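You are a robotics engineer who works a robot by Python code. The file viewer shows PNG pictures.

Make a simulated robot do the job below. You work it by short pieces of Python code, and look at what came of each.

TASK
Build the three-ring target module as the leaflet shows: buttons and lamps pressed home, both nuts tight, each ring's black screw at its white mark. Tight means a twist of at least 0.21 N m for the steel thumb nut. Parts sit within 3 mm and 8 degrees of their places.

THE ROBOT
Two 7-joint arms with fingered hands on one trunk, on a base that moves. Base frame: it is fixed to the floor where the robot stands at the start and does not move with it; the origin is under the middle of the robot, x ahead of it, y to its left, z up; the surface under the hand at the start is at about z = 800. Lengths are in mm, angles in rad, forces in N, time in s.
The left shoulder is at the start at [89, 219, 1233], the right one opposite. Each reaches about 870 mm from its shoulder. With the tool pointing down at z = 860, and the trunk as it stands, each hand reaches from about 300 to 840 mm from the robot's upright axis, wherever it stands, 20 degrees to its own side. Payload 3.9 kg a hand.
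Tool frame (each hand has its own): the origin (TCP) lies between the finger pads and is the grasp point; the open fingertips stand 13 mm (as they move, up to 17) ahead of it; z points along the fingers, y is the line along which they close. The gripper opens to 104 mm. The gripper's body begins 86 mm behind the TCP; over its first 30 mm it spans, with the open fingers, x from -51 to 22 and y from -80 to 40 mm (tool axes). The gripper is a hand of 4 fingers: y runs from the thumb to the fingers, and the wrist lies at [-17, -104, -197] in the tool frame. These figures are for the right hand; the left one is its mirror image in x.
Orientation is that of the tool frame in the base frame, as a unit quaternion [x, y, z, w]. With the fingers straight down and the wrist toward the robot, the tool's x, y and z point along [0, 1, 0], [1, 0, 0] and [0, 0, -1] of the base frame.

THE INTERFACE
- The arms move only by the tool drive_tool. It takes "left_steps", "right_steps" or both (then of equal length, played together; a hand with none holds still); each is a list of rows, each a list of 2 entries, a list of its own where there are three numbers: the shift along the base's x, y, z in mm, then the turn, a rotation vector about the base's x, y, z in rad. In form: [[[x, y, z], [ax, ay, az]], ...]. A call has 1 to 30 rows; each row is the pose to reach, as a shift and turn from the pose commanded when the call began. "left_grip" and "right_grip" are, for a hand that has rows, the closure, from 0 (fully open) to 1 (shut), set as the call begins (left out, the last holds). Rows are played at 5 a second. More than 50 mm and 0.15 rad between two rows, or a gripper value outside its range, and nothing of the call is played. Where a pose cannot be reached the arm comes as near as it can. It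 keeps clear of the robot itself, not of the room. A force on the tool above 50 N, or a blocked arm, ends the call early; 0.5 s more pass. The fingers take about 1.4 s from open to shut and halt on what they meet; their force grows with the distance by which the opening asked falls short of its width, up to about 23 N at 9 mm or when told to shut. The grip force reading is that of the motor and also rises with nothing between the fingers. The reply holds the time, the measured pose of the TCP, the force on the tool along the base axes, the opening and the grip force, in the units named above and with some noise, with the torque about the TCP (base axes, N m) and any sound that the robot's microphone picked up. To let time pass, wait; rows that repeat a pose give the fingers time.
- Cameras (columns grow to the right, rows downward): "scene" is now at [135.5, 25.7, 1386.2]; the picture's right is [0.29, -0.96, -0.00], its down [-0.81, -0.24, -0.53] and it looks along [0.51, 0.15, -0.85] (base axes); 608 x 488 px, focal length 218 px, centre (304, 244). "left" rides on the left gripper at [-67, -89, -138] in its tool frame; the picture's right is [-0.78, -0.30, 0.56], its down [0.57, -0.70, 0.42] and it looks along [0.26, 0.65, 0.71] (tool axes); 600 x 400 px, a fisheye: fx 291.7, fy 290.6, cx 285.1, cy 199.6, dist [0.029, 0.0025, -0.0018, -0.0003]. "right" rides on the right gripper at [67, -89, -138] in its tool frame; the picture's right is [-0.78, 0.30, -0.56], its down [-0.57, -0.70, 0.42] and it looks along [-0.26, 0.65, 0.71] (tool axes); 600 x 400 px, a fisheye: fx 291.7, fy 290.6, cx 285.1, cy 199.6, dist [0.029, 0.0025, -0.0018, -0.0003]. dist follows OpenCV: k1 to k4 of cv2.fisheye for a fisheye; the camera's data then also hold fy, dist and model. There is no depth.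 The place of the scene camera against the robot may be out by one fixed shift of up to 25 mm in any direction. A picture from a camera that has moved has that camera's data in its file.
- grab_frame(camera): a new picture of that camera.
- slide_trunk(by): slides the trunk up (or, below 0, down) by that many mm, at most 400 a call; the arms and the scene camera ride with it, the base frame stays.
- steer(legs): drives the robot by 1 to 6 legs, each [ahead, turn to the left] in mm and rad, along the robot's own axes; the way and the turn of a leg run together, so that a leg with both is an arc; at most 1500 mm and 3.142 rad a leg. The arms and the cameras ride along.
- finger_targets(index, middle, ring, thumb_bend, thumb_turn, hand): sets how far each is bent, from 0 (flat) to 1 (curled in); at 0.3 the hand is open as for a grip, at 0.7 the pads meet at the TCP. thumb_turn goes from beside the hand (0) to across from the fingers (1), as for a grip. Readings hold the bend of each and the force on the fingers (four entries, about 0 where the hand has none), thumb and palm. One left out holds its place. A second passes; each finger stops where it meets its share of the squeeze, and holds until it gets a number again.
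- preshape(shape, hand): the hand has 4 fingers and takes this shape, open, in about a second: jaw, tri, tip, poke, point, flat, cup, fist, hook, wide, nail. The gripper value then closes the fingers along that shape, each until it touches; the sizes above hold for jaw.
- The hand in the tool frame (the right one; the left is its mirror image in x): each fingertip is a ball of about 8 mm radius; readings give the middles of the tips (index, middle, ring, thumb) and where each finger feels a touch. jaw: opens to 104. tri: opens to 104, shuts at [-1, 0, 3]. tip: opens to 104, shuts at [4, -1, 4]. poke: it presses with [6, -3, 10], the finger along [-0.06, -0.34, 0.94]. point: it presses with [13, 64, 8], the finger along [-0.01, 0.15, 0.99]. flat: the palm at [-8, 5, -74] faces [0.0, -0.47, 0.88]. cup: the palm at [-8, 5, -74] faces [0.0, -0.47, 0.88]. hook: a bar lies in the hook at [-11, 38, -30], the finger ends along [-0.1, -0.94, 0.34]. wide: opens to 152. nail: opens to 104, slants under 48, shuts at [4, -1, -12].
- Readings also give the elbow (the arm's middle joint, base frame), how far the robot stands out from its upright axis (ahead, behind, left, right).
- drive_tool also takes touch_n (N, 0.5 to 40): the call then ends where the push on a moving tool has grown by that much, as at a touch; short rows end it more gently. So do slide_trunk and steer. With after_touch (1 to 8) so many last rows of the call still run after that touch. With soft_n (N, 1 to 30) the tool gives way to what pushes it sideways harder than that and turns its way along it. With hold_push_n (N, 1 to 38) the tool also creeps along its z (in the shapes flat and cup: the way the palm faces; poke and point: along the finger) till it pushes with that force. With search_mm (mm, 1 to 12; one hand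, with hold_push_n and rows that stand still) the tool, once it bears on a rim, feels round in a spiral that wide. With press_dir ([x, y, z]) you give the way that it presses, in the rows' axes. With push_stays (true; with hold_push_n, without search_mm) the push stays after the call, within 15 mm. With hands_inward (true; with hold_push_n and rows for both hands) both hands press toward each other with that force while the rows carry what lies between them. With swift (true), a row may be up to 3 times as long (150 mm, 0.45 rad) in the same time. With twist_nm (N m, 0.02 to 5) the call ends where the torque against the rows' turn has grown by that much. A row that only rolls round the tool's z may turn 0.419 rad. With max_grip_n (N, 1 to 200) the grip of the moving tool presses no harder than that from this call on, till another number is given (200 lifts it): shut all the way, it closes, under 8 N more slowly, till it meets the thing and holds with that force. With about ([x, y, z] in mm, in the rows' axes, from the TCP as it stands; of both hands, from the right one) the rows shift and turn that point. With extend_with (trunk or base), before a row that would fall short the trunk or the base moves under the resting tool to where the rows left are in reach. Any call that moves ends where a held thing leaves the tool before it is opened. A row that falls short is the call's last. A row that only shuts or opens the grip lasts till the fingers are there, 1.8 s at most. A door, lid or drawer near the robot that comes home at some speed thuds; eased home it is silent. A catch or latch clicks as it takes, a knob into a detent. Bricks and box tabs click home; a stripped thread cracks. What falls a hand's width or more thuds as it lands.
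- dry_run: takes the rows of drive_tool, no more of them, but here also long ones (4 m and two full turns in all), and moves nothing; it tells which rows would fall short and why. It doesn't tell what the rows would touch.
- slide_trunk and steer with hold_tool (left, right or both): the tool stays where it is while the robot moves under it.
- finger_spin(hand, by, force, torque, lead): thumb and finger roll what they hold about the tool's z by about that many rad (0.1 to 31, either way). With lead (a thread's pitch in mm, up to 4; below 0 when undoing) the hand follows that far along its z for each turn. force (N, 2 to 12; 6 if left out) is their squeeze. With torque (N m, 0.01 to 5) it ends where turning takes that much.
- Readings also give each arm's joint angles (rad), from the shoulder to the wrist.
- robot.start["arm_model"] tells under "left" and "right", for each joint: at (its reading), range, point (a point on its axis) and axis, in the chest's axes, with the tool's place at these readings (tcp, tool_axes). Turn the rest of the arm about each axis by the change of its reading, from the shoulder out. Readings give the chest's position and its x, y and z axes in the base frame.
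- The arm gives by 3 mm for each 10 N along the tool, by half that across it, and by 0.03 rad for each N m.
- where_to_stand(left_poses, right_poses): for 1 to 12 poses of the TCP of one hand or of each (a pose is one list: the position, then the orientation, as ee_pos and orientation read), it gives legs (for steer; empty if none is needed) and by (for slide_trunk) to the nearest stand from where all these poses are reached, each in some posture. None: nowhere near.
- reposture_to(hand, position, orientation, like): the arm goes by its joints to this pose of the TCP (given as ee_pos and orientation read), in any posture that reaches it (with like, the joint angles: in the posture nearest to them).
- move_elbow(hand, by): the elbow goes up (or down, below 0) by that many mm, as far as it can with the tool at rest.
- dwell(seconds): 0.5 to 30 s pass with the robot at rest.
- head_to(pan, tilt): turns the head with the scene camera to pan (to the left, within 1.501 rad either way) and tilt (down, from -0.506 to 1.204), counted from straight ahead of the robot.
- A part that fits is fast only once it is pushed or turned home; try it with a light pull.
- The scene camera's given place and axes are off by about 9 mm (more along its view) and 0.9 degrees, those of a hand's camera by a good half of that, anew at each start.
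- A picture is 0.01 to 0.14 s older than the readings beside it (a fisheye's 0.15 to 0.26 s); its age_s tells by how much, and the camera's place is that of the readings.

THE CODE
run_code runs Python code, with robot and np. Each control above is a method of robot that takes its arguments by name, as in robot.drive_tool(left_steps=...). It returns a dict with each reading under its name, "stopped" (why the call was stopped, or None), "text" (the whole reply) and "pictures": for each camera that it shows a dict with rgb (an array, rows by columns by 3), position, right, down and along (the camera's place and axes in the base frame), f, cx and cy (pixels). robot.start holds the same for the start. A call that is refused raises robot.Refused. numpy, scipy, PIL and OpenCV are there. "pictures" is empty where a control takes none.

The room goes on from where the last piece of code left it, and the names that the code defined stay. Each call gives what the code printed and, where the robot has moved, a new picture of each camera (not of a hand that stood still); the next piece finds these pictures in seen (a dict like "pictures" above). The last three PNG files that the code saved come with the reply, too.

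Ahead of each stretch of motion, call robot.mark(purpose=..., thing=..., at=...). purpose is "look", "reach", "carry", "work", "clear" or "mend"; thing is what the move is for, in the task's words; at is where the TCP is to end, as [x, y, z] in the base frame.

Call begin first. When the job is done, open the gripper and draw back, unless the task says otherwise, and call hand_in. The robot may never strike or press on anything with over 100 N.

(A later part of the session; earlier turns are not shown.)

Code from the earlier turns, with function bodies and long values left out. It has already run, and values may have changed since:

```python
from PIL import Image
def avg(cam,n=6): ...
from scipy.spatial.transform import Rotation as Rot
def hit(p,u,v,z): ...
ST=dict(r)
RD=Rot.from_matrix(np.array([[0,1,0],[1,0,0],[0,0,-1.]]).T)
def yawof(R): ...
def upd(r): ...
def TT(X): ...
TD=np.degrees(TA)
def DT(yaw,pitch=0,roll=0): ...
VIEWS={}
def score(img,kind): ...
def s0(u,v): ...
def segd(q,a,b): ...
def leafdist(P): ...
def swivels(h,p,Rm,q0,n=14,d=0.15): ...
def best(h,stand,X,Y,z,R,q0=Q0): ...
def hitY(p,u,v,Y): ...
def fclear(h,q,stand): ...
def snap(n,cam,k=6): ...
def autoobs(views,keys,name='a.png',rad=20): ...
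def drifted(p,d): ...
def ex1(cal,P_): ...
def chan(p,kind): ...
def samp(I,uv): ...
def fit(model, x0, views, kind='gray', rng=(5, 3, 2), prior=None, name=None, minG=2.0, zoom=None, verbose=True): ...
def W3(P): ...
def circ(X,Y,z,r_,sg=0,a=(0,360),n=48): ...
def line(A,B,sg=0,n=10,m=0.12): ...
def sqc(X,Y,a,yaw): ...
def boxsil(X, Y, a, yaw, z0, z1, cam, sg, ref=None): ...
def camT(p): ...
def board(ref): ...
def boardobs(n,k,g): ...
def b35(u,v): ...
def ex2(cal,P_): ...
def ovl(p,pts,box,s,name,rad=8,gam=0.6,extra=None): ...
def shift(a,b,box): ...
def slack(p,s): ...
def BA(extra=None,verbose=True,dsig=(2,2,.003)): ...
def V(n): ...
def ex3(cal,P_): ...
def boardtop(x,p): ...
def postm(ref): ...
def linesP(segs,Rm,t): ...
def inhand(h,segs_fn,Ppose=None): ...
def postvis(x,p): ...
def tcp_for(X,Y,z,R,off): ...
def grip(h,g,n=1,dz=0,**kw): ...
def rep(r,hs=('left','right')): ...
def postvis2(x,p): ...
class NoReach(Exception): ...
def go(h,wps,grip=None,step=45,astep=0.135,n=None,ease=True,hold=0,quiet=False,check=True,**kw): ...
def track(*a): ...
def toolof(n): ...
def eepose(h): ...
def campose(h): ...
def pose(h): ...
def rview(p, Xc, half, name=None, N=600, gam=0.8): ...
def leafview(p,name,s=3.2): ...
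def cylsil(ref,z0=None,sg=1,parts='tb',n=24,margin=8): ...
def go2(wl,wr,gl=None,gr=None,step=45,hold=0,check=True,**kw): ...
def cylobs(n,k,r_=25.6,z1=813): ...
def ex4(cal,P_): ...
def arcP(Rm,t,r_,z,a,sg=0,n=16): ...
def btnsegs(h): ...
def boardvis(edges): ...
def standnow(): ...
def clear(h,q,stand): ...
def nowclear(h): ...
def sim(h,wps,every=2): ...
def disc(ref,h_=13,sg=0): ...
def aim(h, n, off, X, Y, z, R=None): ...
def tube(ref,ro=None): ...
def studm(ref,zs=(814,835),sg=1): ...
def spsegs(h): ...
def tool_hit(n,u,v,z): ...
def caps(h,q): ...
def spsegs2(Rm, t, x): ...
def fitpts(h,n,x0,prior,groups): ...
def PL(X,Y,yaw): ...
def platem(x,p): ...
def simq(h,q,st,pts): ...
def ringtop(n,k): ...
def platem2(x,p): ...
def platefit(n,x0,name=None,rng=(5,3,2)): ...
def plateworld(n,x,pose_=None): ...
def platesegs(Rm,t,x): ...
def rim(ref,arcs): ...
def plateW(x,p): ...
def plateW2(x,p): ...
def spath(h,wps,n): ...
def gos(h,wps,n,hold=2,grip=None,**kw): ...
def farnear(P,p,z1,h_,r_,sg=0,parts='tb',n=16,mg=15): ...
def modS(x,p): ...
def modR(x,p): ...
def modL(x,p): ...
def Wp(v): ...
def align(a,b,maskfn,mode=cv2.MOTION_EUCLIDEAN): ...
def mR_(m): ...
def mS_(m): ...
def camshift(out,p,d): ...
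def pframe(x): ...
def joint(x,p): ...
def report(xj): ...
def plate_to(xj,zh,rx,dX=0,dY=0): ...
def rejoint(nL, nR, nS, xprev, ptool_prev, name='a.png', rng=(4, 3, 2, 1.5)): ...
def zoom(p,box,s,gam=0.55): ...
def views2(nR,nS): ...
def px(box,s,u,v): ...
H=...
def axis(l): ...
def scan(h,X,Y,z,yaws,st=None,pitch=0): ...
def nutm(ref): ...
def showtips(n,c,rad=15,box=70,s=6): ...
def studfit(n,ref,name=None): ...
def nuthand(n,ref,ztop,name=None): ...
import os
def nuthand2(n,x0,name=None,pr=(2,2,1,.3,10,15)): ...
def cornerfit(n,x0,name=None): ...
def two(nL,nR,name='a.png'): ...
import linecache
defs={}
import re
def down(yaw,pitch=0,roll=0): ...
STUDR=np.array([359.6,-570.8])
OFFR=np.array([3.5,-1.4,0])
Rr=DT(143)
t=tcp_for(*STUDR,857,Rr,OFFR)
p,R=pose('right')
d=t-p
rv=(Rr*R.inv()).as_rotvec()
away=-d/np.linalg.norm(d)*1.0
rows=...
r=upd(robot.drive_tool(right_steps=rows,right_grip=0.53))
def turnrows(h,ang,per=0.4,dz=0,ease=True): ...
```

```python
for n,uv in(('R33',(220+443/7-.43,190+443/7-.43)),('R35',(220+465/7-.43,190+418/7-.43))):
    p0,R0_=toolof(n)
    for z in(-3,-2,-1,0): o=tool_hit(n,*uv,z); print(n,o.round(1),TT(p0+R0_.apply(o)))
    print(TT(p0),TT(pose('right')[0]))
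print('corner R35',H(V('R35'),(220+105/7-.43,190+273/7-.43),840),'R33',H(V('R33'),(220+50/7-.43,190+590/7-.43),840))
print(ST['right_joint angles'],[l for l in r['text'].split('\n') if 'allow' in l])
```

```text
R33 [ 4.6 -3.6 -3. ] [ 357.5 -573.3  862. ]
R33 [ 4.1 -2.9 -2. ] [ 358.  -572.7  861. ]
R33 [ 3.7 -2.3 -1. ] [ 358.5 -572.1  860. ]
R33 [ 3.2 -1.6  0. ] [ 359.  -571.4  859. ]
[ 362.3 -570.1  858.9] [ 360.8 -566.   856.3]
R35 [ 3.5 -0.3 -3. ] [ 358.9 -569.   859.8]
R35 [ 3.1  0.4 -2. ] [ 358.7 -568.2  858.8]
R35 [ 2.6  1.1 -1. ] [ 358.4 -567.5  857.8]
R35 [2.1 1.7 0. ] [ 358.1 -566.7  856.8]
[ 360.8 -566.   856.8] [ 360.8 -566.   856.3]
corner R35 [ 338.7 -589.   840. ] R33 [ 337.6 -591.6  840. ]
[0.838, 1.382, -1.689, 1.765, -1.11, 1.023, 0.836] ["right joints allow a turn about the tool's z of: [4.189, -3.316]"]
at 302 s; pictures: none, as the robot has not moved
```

```python
OFF={'right':np.array([3.3,-1.5,0]),'left':np.array([-4.7,-1.5,0])}
SAPP={'right':{85:[358.8,-571.4],143:[358.7,-568.4]},'left':{}}
p,R=pose('left'); SAPP['left'][-92]=TT(p+R.apply(OFF['left']))[:2].tolist(); print(SAPP)
def sapp(h,y):
    ks=sorted(SAPP[h]); v=np.array([SAPP[h][k] for k in ks]); return np.array([np.interp(y,ks,v[:,i]) for i in(0,1)])
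YAW={'right':143.,'left':-92.3}
def strokerows(h,y1,n,z1,lead=0,hold=1):
    p,R=pose(h); y0=YAW[h]; y0=y0+((yawof(R)-TD-y0+180)%360-180); e0=p-tcp_for(*sapp(h,y0),p[2],DT(y0),OFF[h])
    w=np.ones(n)
    if n>3: w[0]=w[-1]=0.5
    s=np.r_[np.zeros(lead),np.cumsum(w)/w.sum(),np.ones(hold)]; rows=[]
    for k in s:
        y=y0+(y1-y0)*k; t=tcp_for(*sapp(h,y),p[2]+(z1-p[2])*k,DT(y),OFF[h])+e0*max(0,1-2*k)
        rows.append([(t-p).round(2).tolist(),[0,0,round(np.radians(y-y0),5)]])
    return rows
L_=strokerows('left',-150,9,856.0,hold=2); R__=strokerows('right',205,9,856.3,hold=2)
print(robot.dry_run(left_steps=L_,right_steps=R__)['text'][:200])
robot.mark(purpose='work',thing='thumb nuts',at=pose('left')[0].round().tolist())
r=upd(robot.drive_tool(left_steps=L_,right_steps=R__,twist_nm=0.2)); rep(r); print(TT(ST['left_mean force']),ST['left_fingertips'])
YAW.update(left=-150,right=205)
snap('R36','right'); snap('L43','left'); two('L43','R36'); nowclear('left'); nowclear('right')
```

```text
{'right': {85: [358.8, -571.4], 143: [358.7, -568.4]}, 'left': {-92: [355.5, -146.2]}}
every row is in reach
left fingertips at the last pose, as now bent (base frame): [[365.0, -56.0, 853.0], [393.0, -54.0, 914.0], [408.0, -66.0, 921.0], [400.0, -31.0, 854.0]]
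right fingertips at the l
t 304.5 stopped: None
  left T [ 356.9 -150.4  855.7] yawT -149.8 tiltT [0.3 0.5] F [1.  0.9 0.3] Tq [-0.01 -0.01  0.04] gap 27.0 gf 10.1 [8.9, 0.1, 0.0, 0.1, 9.9, 0.1]
  right T [ 356.7 -566.5  857.1] yawT -154.7 tiltT [-0.2 -0. ] F [-0.4 -0.5  0.1] Tq [0.04 0.02 0.01] gap 44.9 gf 0.2 [0.0, 0.0, 0.0, 0.0, 0.0, 0.0]
[ 0.4  0.6 -0.2] [[-8.2, 18.4, 4.5], [11.8, -2.0, -56.4], [29.5, -4.1, -63.2], [-0.1, -23.8, 2.8]]
left [1.063, 1.133, -1.765, 2.169, 1.756, -0.913, -1.621] elbow [ 349.1  136.3 1280.8] [('thumb/L', 136), ('wr/L', 141), ('wr2/L', 145)]
right [1.035, 1.138, -1.791, 1.808, -1.597, 1.391, 0.438] elbow [ 340.6 -743.8 1276.2] [('fore2/L', 105), ('wr/L', 111), ('cam/L', 142)]
at 305 s; pictures: scene, right, left, a.png
```

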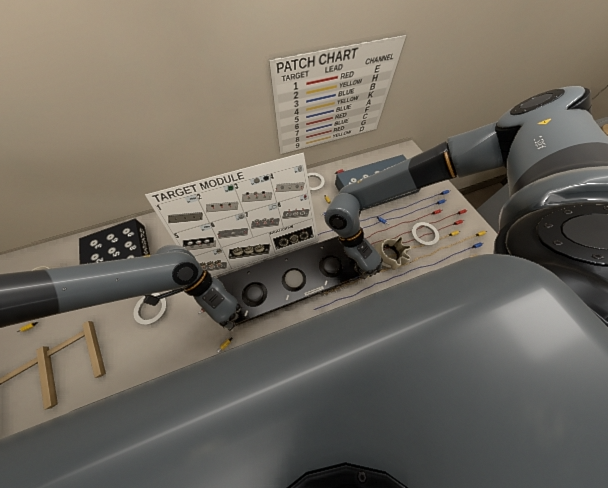

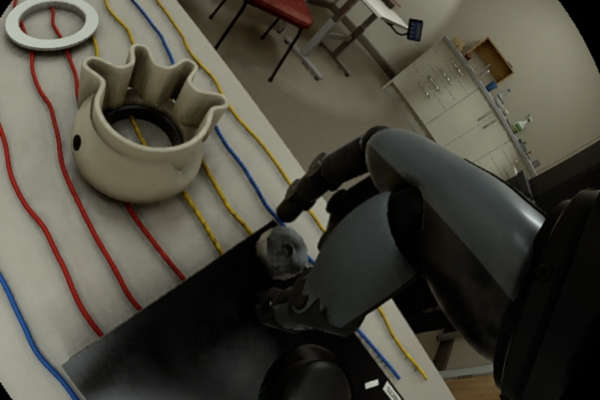

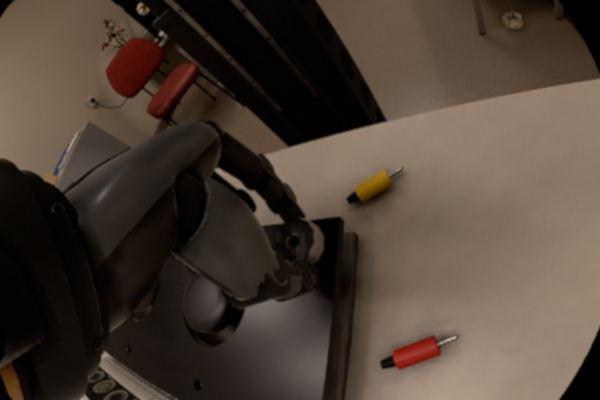

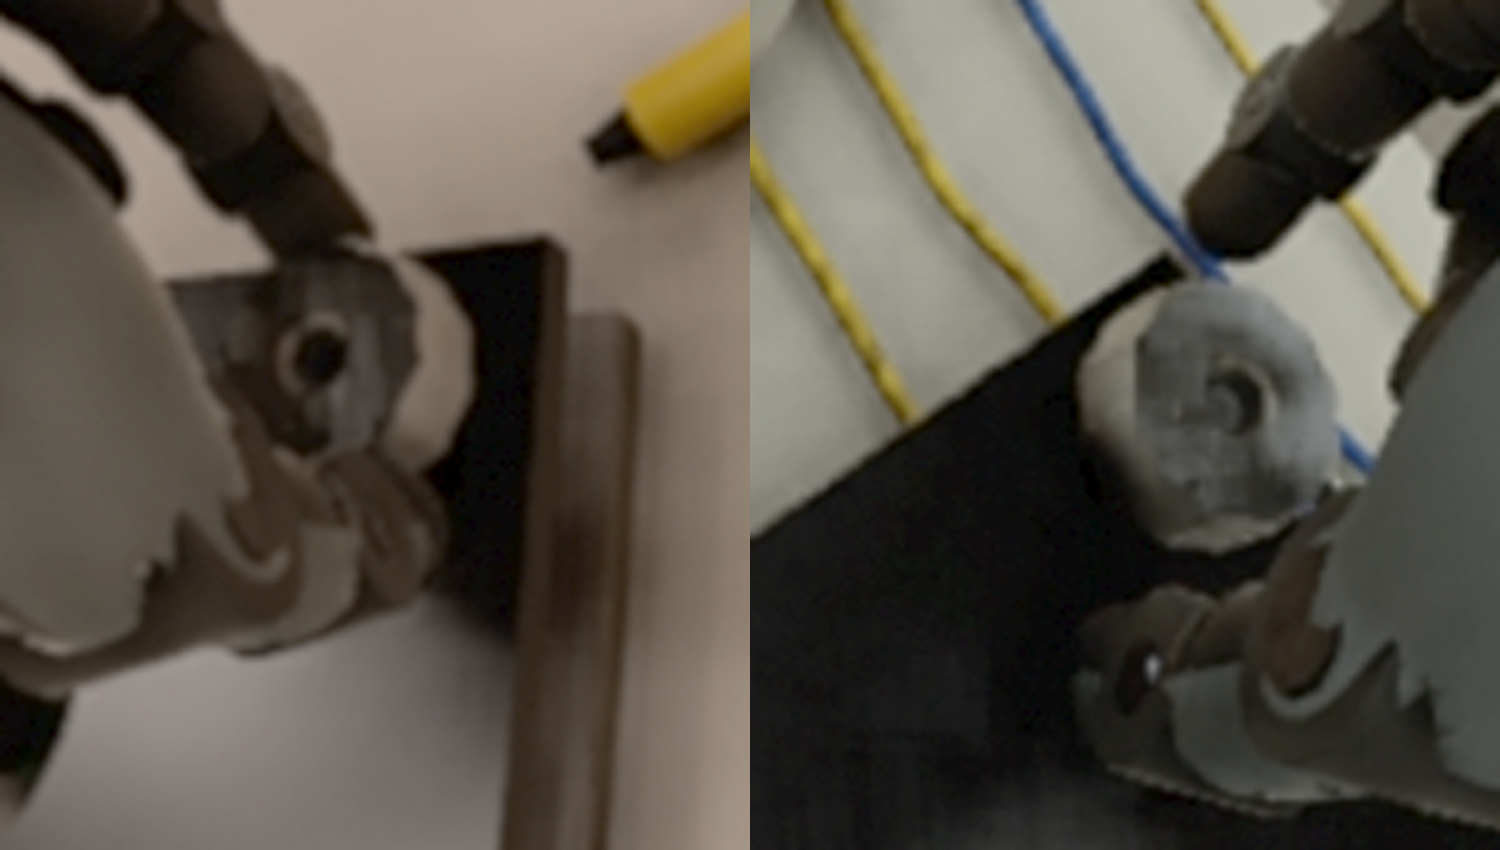

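```python
pL=V('L43'); ring=hit(pL,513,20.5,30); print('ring T',TT(ring),'legs',H(pL,(481,34),0),H(pL,(558,19),0))
Image.fromarray(np.hstack([rview(pL,ring,130,None,600,.6),rview(pL,ring,700,None,600,.6)])).save('a.png')
def nutc(n,uv,zt):
    p0,R0_=toolof(n); o=tool_hit(n,*uv,zt); return o.round(1),TT(p0+R0_.apply(o))
print(nutc('R36',(190+(1238-750)/5-.4,170+397/5-.4),-1.2))
```

```text
ring T [-955.3  450.2   30. ] legs [-938.2  259.     0. ] [-944.2  713.1    0. ]
(array([ 2. ,  1.6, -1.2]), array([ 356.3, -568.8,  859.4]))
at 305 s; pictures: a.png
```

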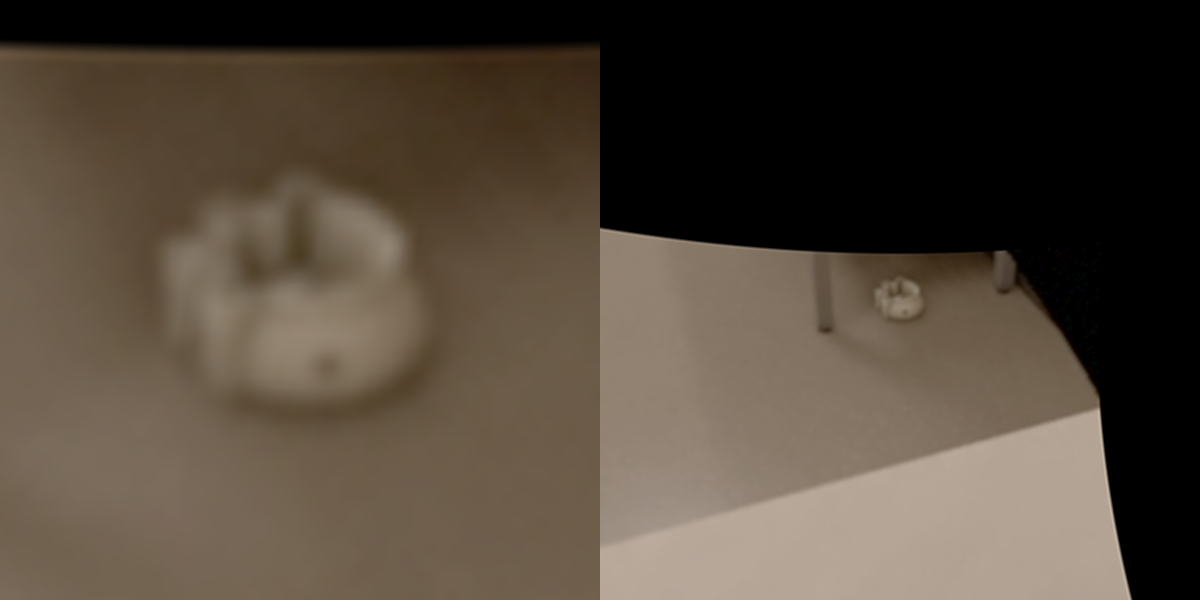

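```python
SAPP['right'][205]=[356.5,-568.9]
def stroke2(hg,yg,ho,yo,n=17,lead=3,tw=0.2,zg=854.2,zo=854.6,mg=10,gopen=0.53):
    G=strokerows(hg,yg,n,zg,lead=lead,hold=2); O=strokerows(ho,yo,n,zo,lead=lead,hold=2)
    a={hg+'_steps':G,ho+'_steps':O}; d=robot.dry_run(**a)
    if 'every row is in reach' not in d['text']: raise NoReach(d['text'])
    r=upd(robot.drive_tool(**a,**{hg+'_grip':1,ho+'_grip':gopen},twist_nm=tw,max_grip_n=mg)); rep(r)
    for h,y in((hg,yg),(ho,yo)): YAW[h]=y+((yawof(pose(h)[1])-TD-y+180)%360-180)
    print('  mean',TT(ST[hg+'_mean force']) if r.get(hg+'_mean force') else None,ST[hg+'_fingertips'][0],ST[hg+'_fingertips'][3]); return r
r=stroke2('left',-205,'right',205,n=8,lead=0,zg=855.6)
snap('R37','right'); snap('L44','left')
r=stroke2('right',75,'left',-70,n=17)
snap('R38','right'); snap('L45','left'); two('L44','R37','a.png'); two('L45','R38','b.png'); nowclear('left'); nowclear('right')
Image.fromarray(zoom(V('L44'),(0,0,600,400),2,.6)).save('c.png')
```

```text
t 306.6 stopped: None
  left T [ 351.5 -150.4  856.7] yawT 154.6 tiltT [ 0.3 -0. ] F [0.7 2.1 0.1] Tq [ 0.01 -0.    0.03] gap 27.6 gf 11.0 [9.7, 0.0, 0.0, 0.0, 9.5, 0.0]
  right T [ 352.7 -566.3  855. ] yawT -154.8 tiltT [-0.1 -0. ] F [0.3 0.  0.1] Tq [-0.04  0.    0.  ] gap 44.9 gf 0.1 [0.0, 0.0, 0.0, 0.0, 0.0, 0.0]
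  mean [1.1 1.7 0.4] [-8.2, 18.4, 4.5] [-1.1, -22.8, 2.3]
t 312.3 stopped: None
  left T [ 361.7 -144.7  853.2] yawT -69.8 tiltT [-0.2  0.1] F [-0.   0.6 -0.4] Tq [-0.02  0.03  0.  ] gap 49.3 gf 0.0 [0.1, 0.0, 0.1, 0.1, 0.0, 0.0]
  right T [ 364.  -569.9  854.4] yawT 74.6 tiltT [ 0. -0.] F [0.7 4.3 0.4] Tq [0.06 0.   0.01] gap 27.1 gf 10.2 [11.5, 0.0, 0.0, 0.1, 7.3, 0.1]
  mean [1.2 4.  0.1] [8.6, 19.5, 4.0] [-0.3, -22.8, 2.3]
left [0.25, 1.44, -1.367, 2.347, 0.398, -0.342, 0.202] elbow [ 194.6  200.8 1253.9] [('ringf/L', 125), ('mid/L', 133), ('palm/L', 146)]
right [0.407, 1.663, -1.539, 2.046, -0.445, 0.264, 0.988] elbow [ 187.9 -815.5 1320.6] [('ringf/L', 136), ('mid/L', 140), ('palm/L', 157)]
at 312 s; pictures: scene, right, left, a.png, b.png, c.png
```

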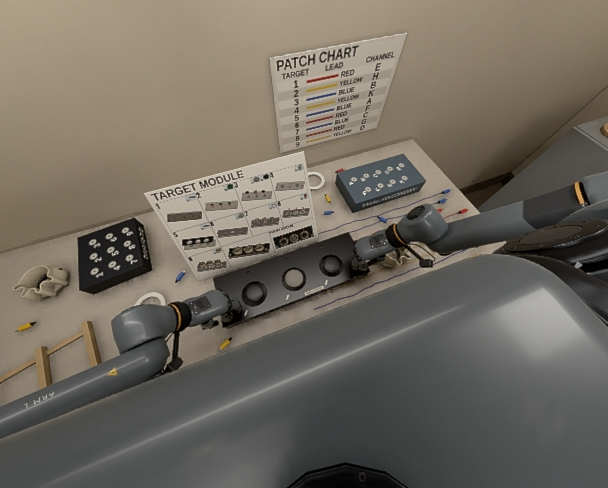

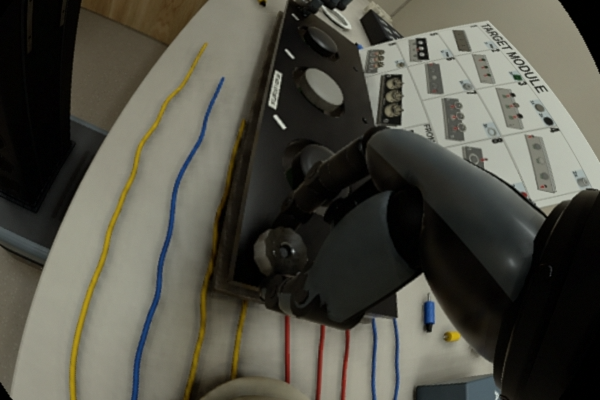

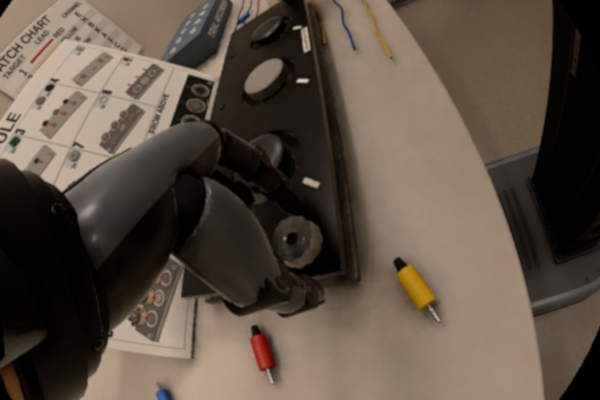

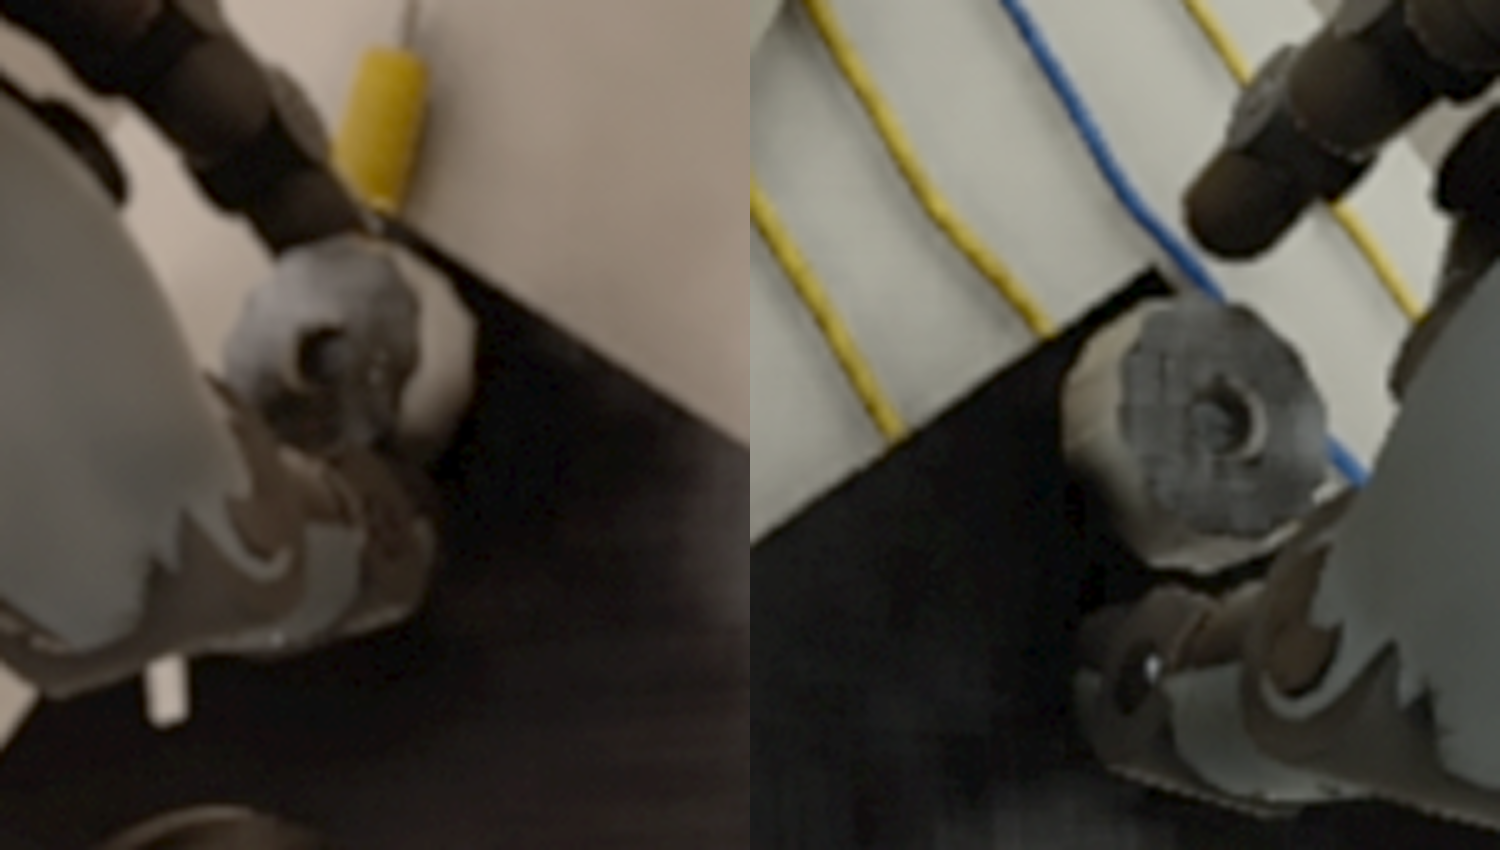

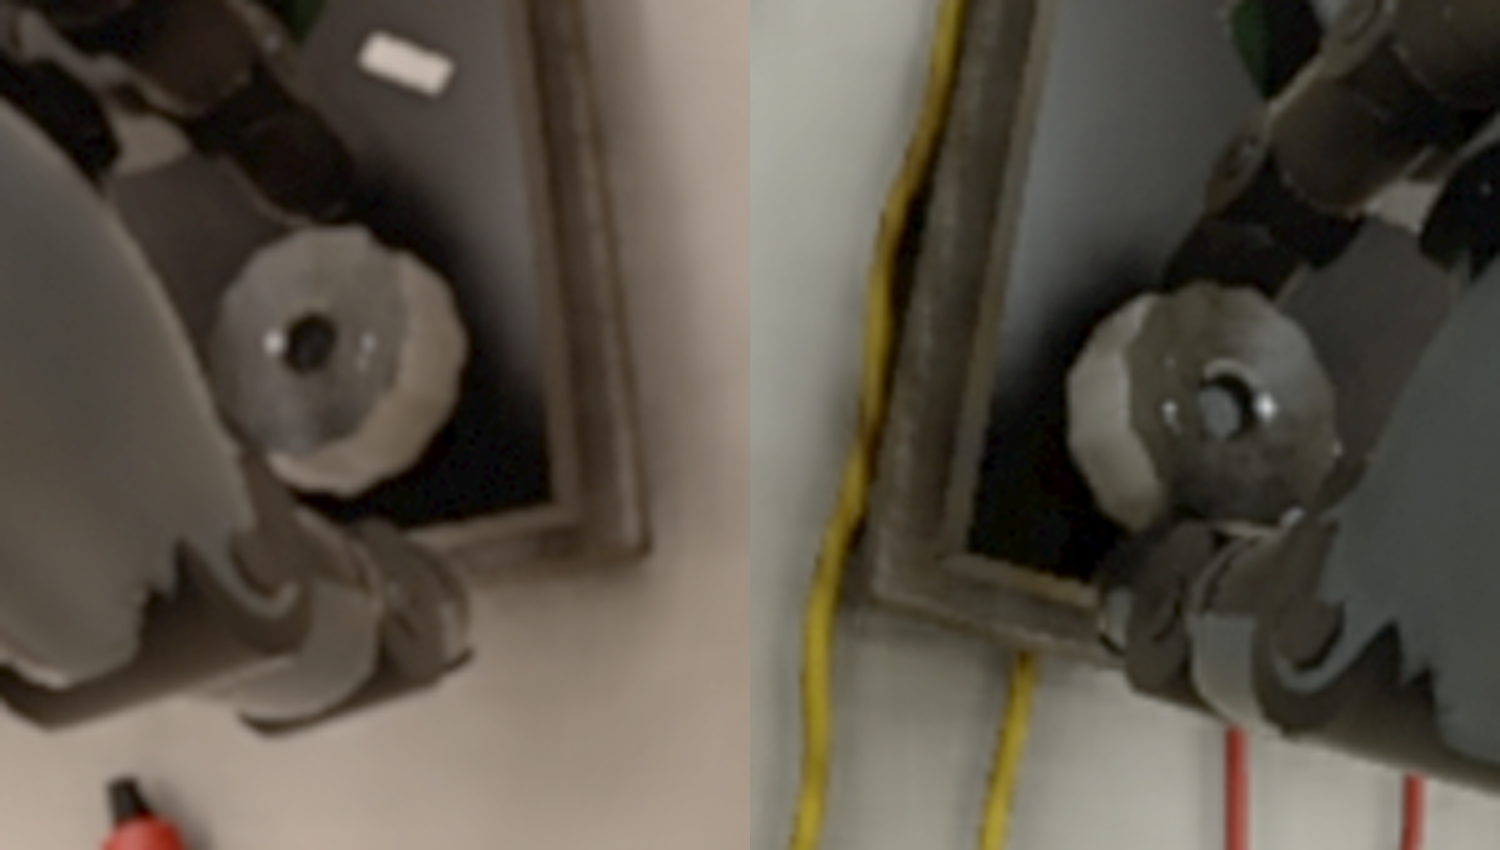

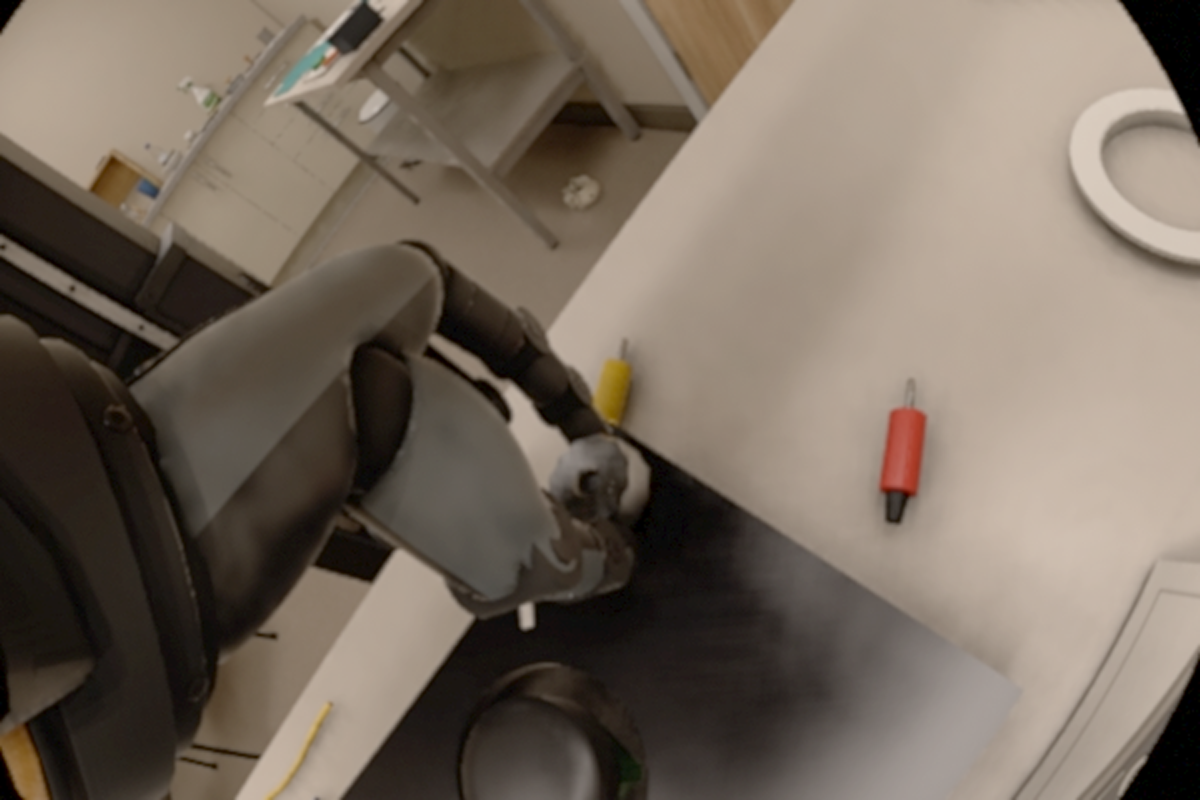

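```python
SAPP['right'][85]=[359.0,-570.2]; SAPP['left'][-205]=[355.8,-145.7]
Hn=[]
for i in range(3):
    r=stroke2('left',-205,'right',205,n=17,zg=853.9,zo=854.5)
    if r['stopped']: break
    Hn.append(zoom(avg('left',3),(255,205,335,285),5,.6))
    r=stroke2('right',72,'left',-70,n=17,zg=854.0,zo=854.4)
    if r['stopped']: break
    Hn.append(zoom(avg('right',3),(240,215,320,295),5,.6))
if Hn: Image.fromarray(np.hstack(Hn)).save('a.png')
print(YAW)
```

```text
t 318.8 stopped: None
  left T [ 352.1 -149.2  854.4] yawT 155.0 tiltT [0.5 0.1] F [ 2.4  1.4 -0.3] Tq [-0.01  0.02  0.02] gap 25.6 gf 10.1 [8.3, 0.1, 0.0, 0.0, 8.4, 0.0]
  right T [ 352.9 -568.   855.2] yawT -154.8 tiltT [-0.2 -0.3] F [0.3 0.3 0.1] Tq [-0.   -0.01 -0.02] gap 48.6 gf 0.1 [0.0, 0.0, 0.0, 0.0, 0.1, 0.2]
  mean [1.6 1.9 0.1] [-8.2, 18.7, 3.6] [0.6, -23.1, 2.6]
t 324.6 stopped: None
  left T [ 360.3 -145.8  855.5] yawT -70.2 tiltT [-0.1 -0. ] F [-0.1  0.   0.5] Tq [-0.02 -0.    0.03] gap 48.9 gf 0.1 [0.1, 0.0, 0.0, 0.1, 0.1, 0.0]
  right T [ 362.  -568.7  853.3] yawT 71.9 tiltT [0.  0.2] F [0.1 3.7 1.8] Tq [0. 0. 0.] gap 25.7 gf 10.1 [10.6, 0.0, 0.0, 0.0, 7.5, 0.0]
  mean [0.6 2.7 1.7] [7.6, 16.8, 4.9] [-0.6, -24.2, 2.7]
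t 330.4 stopped: None
  left T [ 352.4 -149.7  854.7] yawT 155.2 tiltT [0.4 0.1] F [0.6 4.1 0.5] Tq [0.01 0.01 0.01] gap 26.0 gf 10.5 [10.1, 0.1, 0.0, 0.1, 8.8, 0.1]
  right T [ 354. -566.  854.] yawT -155.1 tiltT [-0.   0.1] F [0.1 0.5 0.1] Tq [-0.01 -0.04 -0.02] gap 48.9 gf 0.1 [0.1, 0.0, 0.1, 0.0, 0.1, 0.0]
  mean [0.2 3.2 1.7] [-6.9, 19.7, 3.9] [0.1, -22.9, 3.4]
t 336.1 stopped: None
  left T [ 360.5 -147.4  854.2] yawT -70.0 tiltT [-0.1  0. ] F [-0.1 -1.3  1. ] Tq [-0.01  0.03  0.02] gap 48.0 gf 0.0 [0.0, 0.0, 0.1, 0.1, 0.1, 0.1]
  right T [ 363.  -570.5  853.4] yawT 72.2 tiltT [-0.1 -0. ] F [1.3 1.7 0.8] Tq [ 0.06 -0.03  0.04] gap 26.9 gf 10.1 [10.1, 0.1, 0.1, 0.0, 8.2, 0.0]
  mean [1.3 2.  0.4] [7.7, 18.2, 4.3] [1.0, -22.6, 2.7]
t 341.6 stopped: None
  left T [ 353.  -148.9  853.3] yawT 155.0 tiltT [0.3 0.1] F [-1.1  0.1  0.7] Tq [0.03 0.03 0.02] gap 24.7 gf 10.0 [10.1, 0.0, 0.0, 0.0, 9.1, 0.0]
  right T [ 353.  -567.1  855.1] yawT -155.2 tiltT [-0.1  0. ] F [-1.2 -0.1  0.1] Tq [-0.01  0.   -0.03] gap 48.5 gf 0.1 [0.1, 0.1, 0.1, 0.0, 0.0, 0.0]
  mean [-0.7  0.7  0.4] [-7.7, 18.0, 4.4] [-0.1, -24.2, 1.4]
t 347.6 stopped: None
  left T [ 359.5 -144.7  853.7] yawT -70.1 tiltT [-0.2  0.3] F [ 0.8 -0.1  0.4] Tq [-0.04  0.01  0.01] gap 50.7 gf 0.0 [0.0, 0.0, 0.1, 0.0, 0.1, 0.1]
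  right T [ 363.8 -569.2  855. ] yawT 72.2 tiltT [-0.1  0.1] F [-0.   1.8  0.6] Tq [0.08 0.01 0.02] gap 25.0 gf 9.9 [10.4, 0.0, 0.0, 0.0, 8.4, 0.0]
  mean [0.6 2.2 1.6] [8.1, 17.4, 3.9] [-0.3, -22.9, 2.3]
{'right': np.float64(72.2259415842434), 'left': np.float64(-70.06078826474709)}
at 348 s; pictures: scene
```

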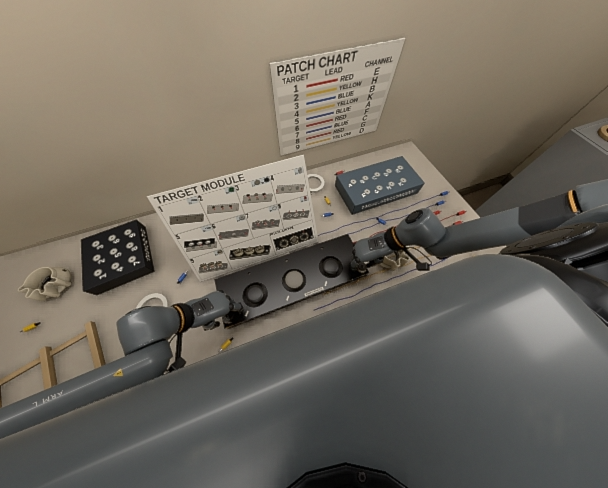

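```python
Image.fromarray(np.vstack([np.hstack([zoom(V('L44'),(255,205,335,285),5,.6)]+Hn[0::2]),np.hstack([zoom(V('R38'),(240,215,320,295),5,.6)]+Hn[1::2])])).save('b.png')
```

```text
at 348 s; pictures: b.png
```

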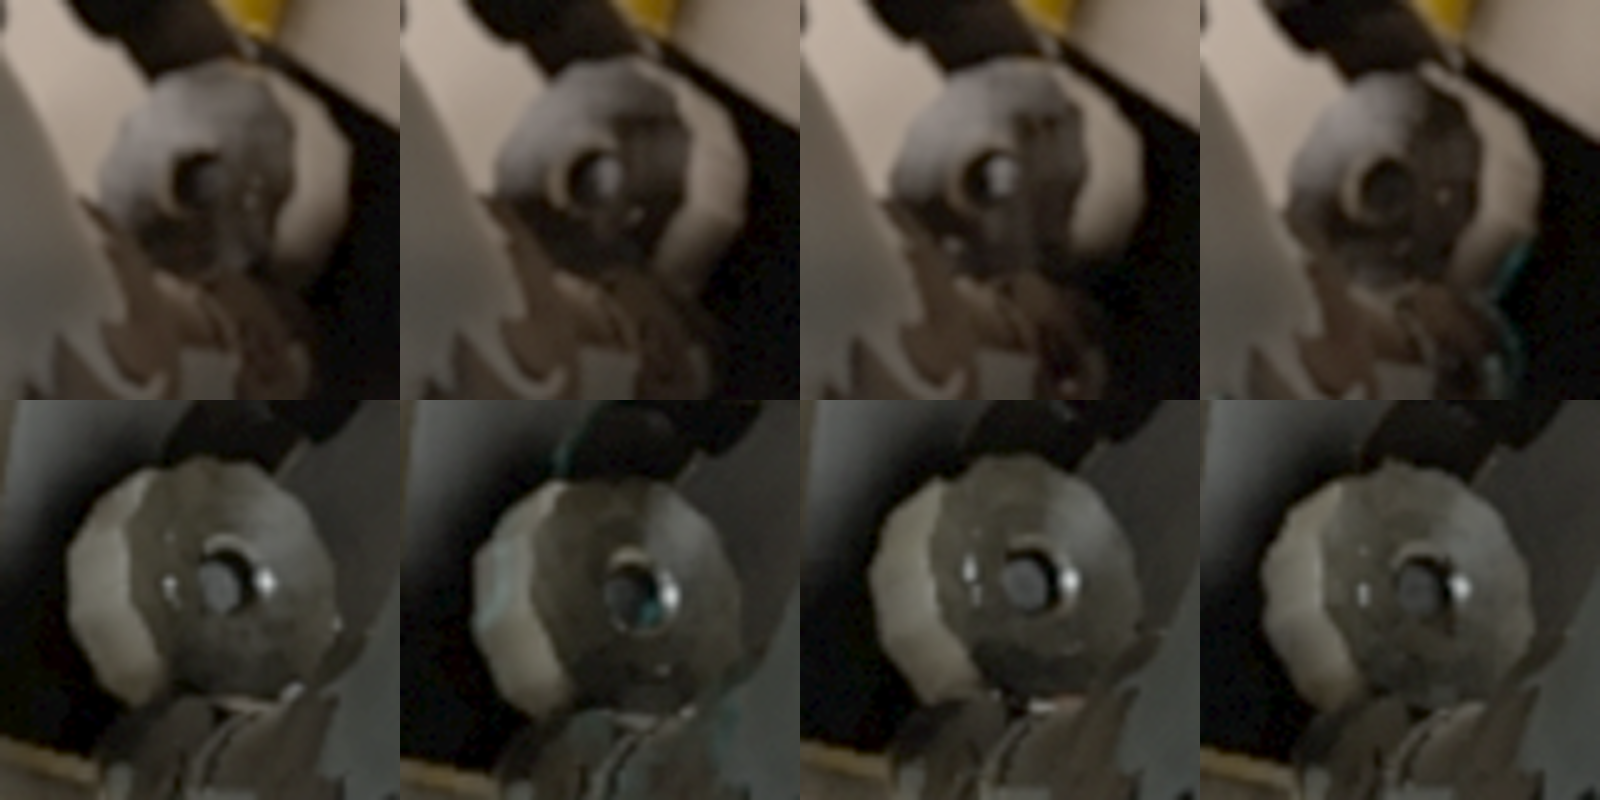

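```python
snap('R39','right',10); snap('L46','left',10)
def nutapp(n,ref,name=None):
    def m(x,p):
        X,Y,r_=x; c=camT(p); a=np.degrees(np.arctan2(c[1]-ref[1],c[0]-ref[0])); sg=-1 if VIEWS[n]['cam']=='right' else 1
        b=(a-sg*0,a+sg*85); f=(a+sg*95,a+sg*130); g=(a+sg*170,a+sg*215)
        return [circ(X,Y,843,r_,0,(min(b),max(b)),16),circ(X,Y,857,r_,0,(min(b),max(b)),16),circ(X,Y,857,r_,0,(min(f),max(f)),8),circ(X,Y,857,r_,0,(min(g),max(g)),8)]
    return fit(m,[ref[0],ref[1],15],[V(n)],'gray',prior=[3,3,.2],rng=(3,2),minG=1.5,name=name,zoom=8,verbose=False)
def cornerapp(n,c0,sg,name=None):
    def m(x,p):
        X,Y=x; P=PL(X,Y,0.5); return [line(P(2,0,832),P(14,0,832),0,m=0),line(P(0,sg*3,832),P(0,sg*75,832),0,m=0),line(P(2,0,840),P(14,0,840),0,m=0),line(P(0,sg*3,840),P(0,sg*75,840),0,m=0)]
    return fit(m,c0,[V(n)],'gray',prior=[3,3],rng=(2,1.5),minG=1,name=name,zoom=5,verbose=False)
ims=[]
for n in('R33','R38','R39'):
    c=cornerapp(n,[337.8,-590.5],1,'t1.png'); a=nutapp(n,(359,-570.5),'t2.png'); print(n,c.round(1),a.round(1),(a[:2]-c).round(2)); ims.append(np.vstack([np.array(Image.open('t1.png')),np.array(Image.open('t2.png'))]))
os.remove('t1.png'); os.remove('t2.png'); Image.fromarray(np.hstack(ims)).save('c.png')
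Image.fromarray(np.vstack([np.hstack([zoom(V(n),(255,205,335,285),7,.6) for n in('L45','L46')]),np.hstack([zoom(V(n),(240,215,320,295),7,.6) for n in('R38','R39')])])).save('d.png')
```

```text
R33 [ 337.1 -591.7] [ 360.3 -569.6   15. ] [23.17 22.04]
R38 [ 338.1 -590.9] [ 360.2 -572.4   17.1] [22.11 18.48]
R39 [ 338.5 -590.5] [ 361.2 -569.8   14.9] [22.75 20.65]
at 348 s; pictures: c.png, d.png
```

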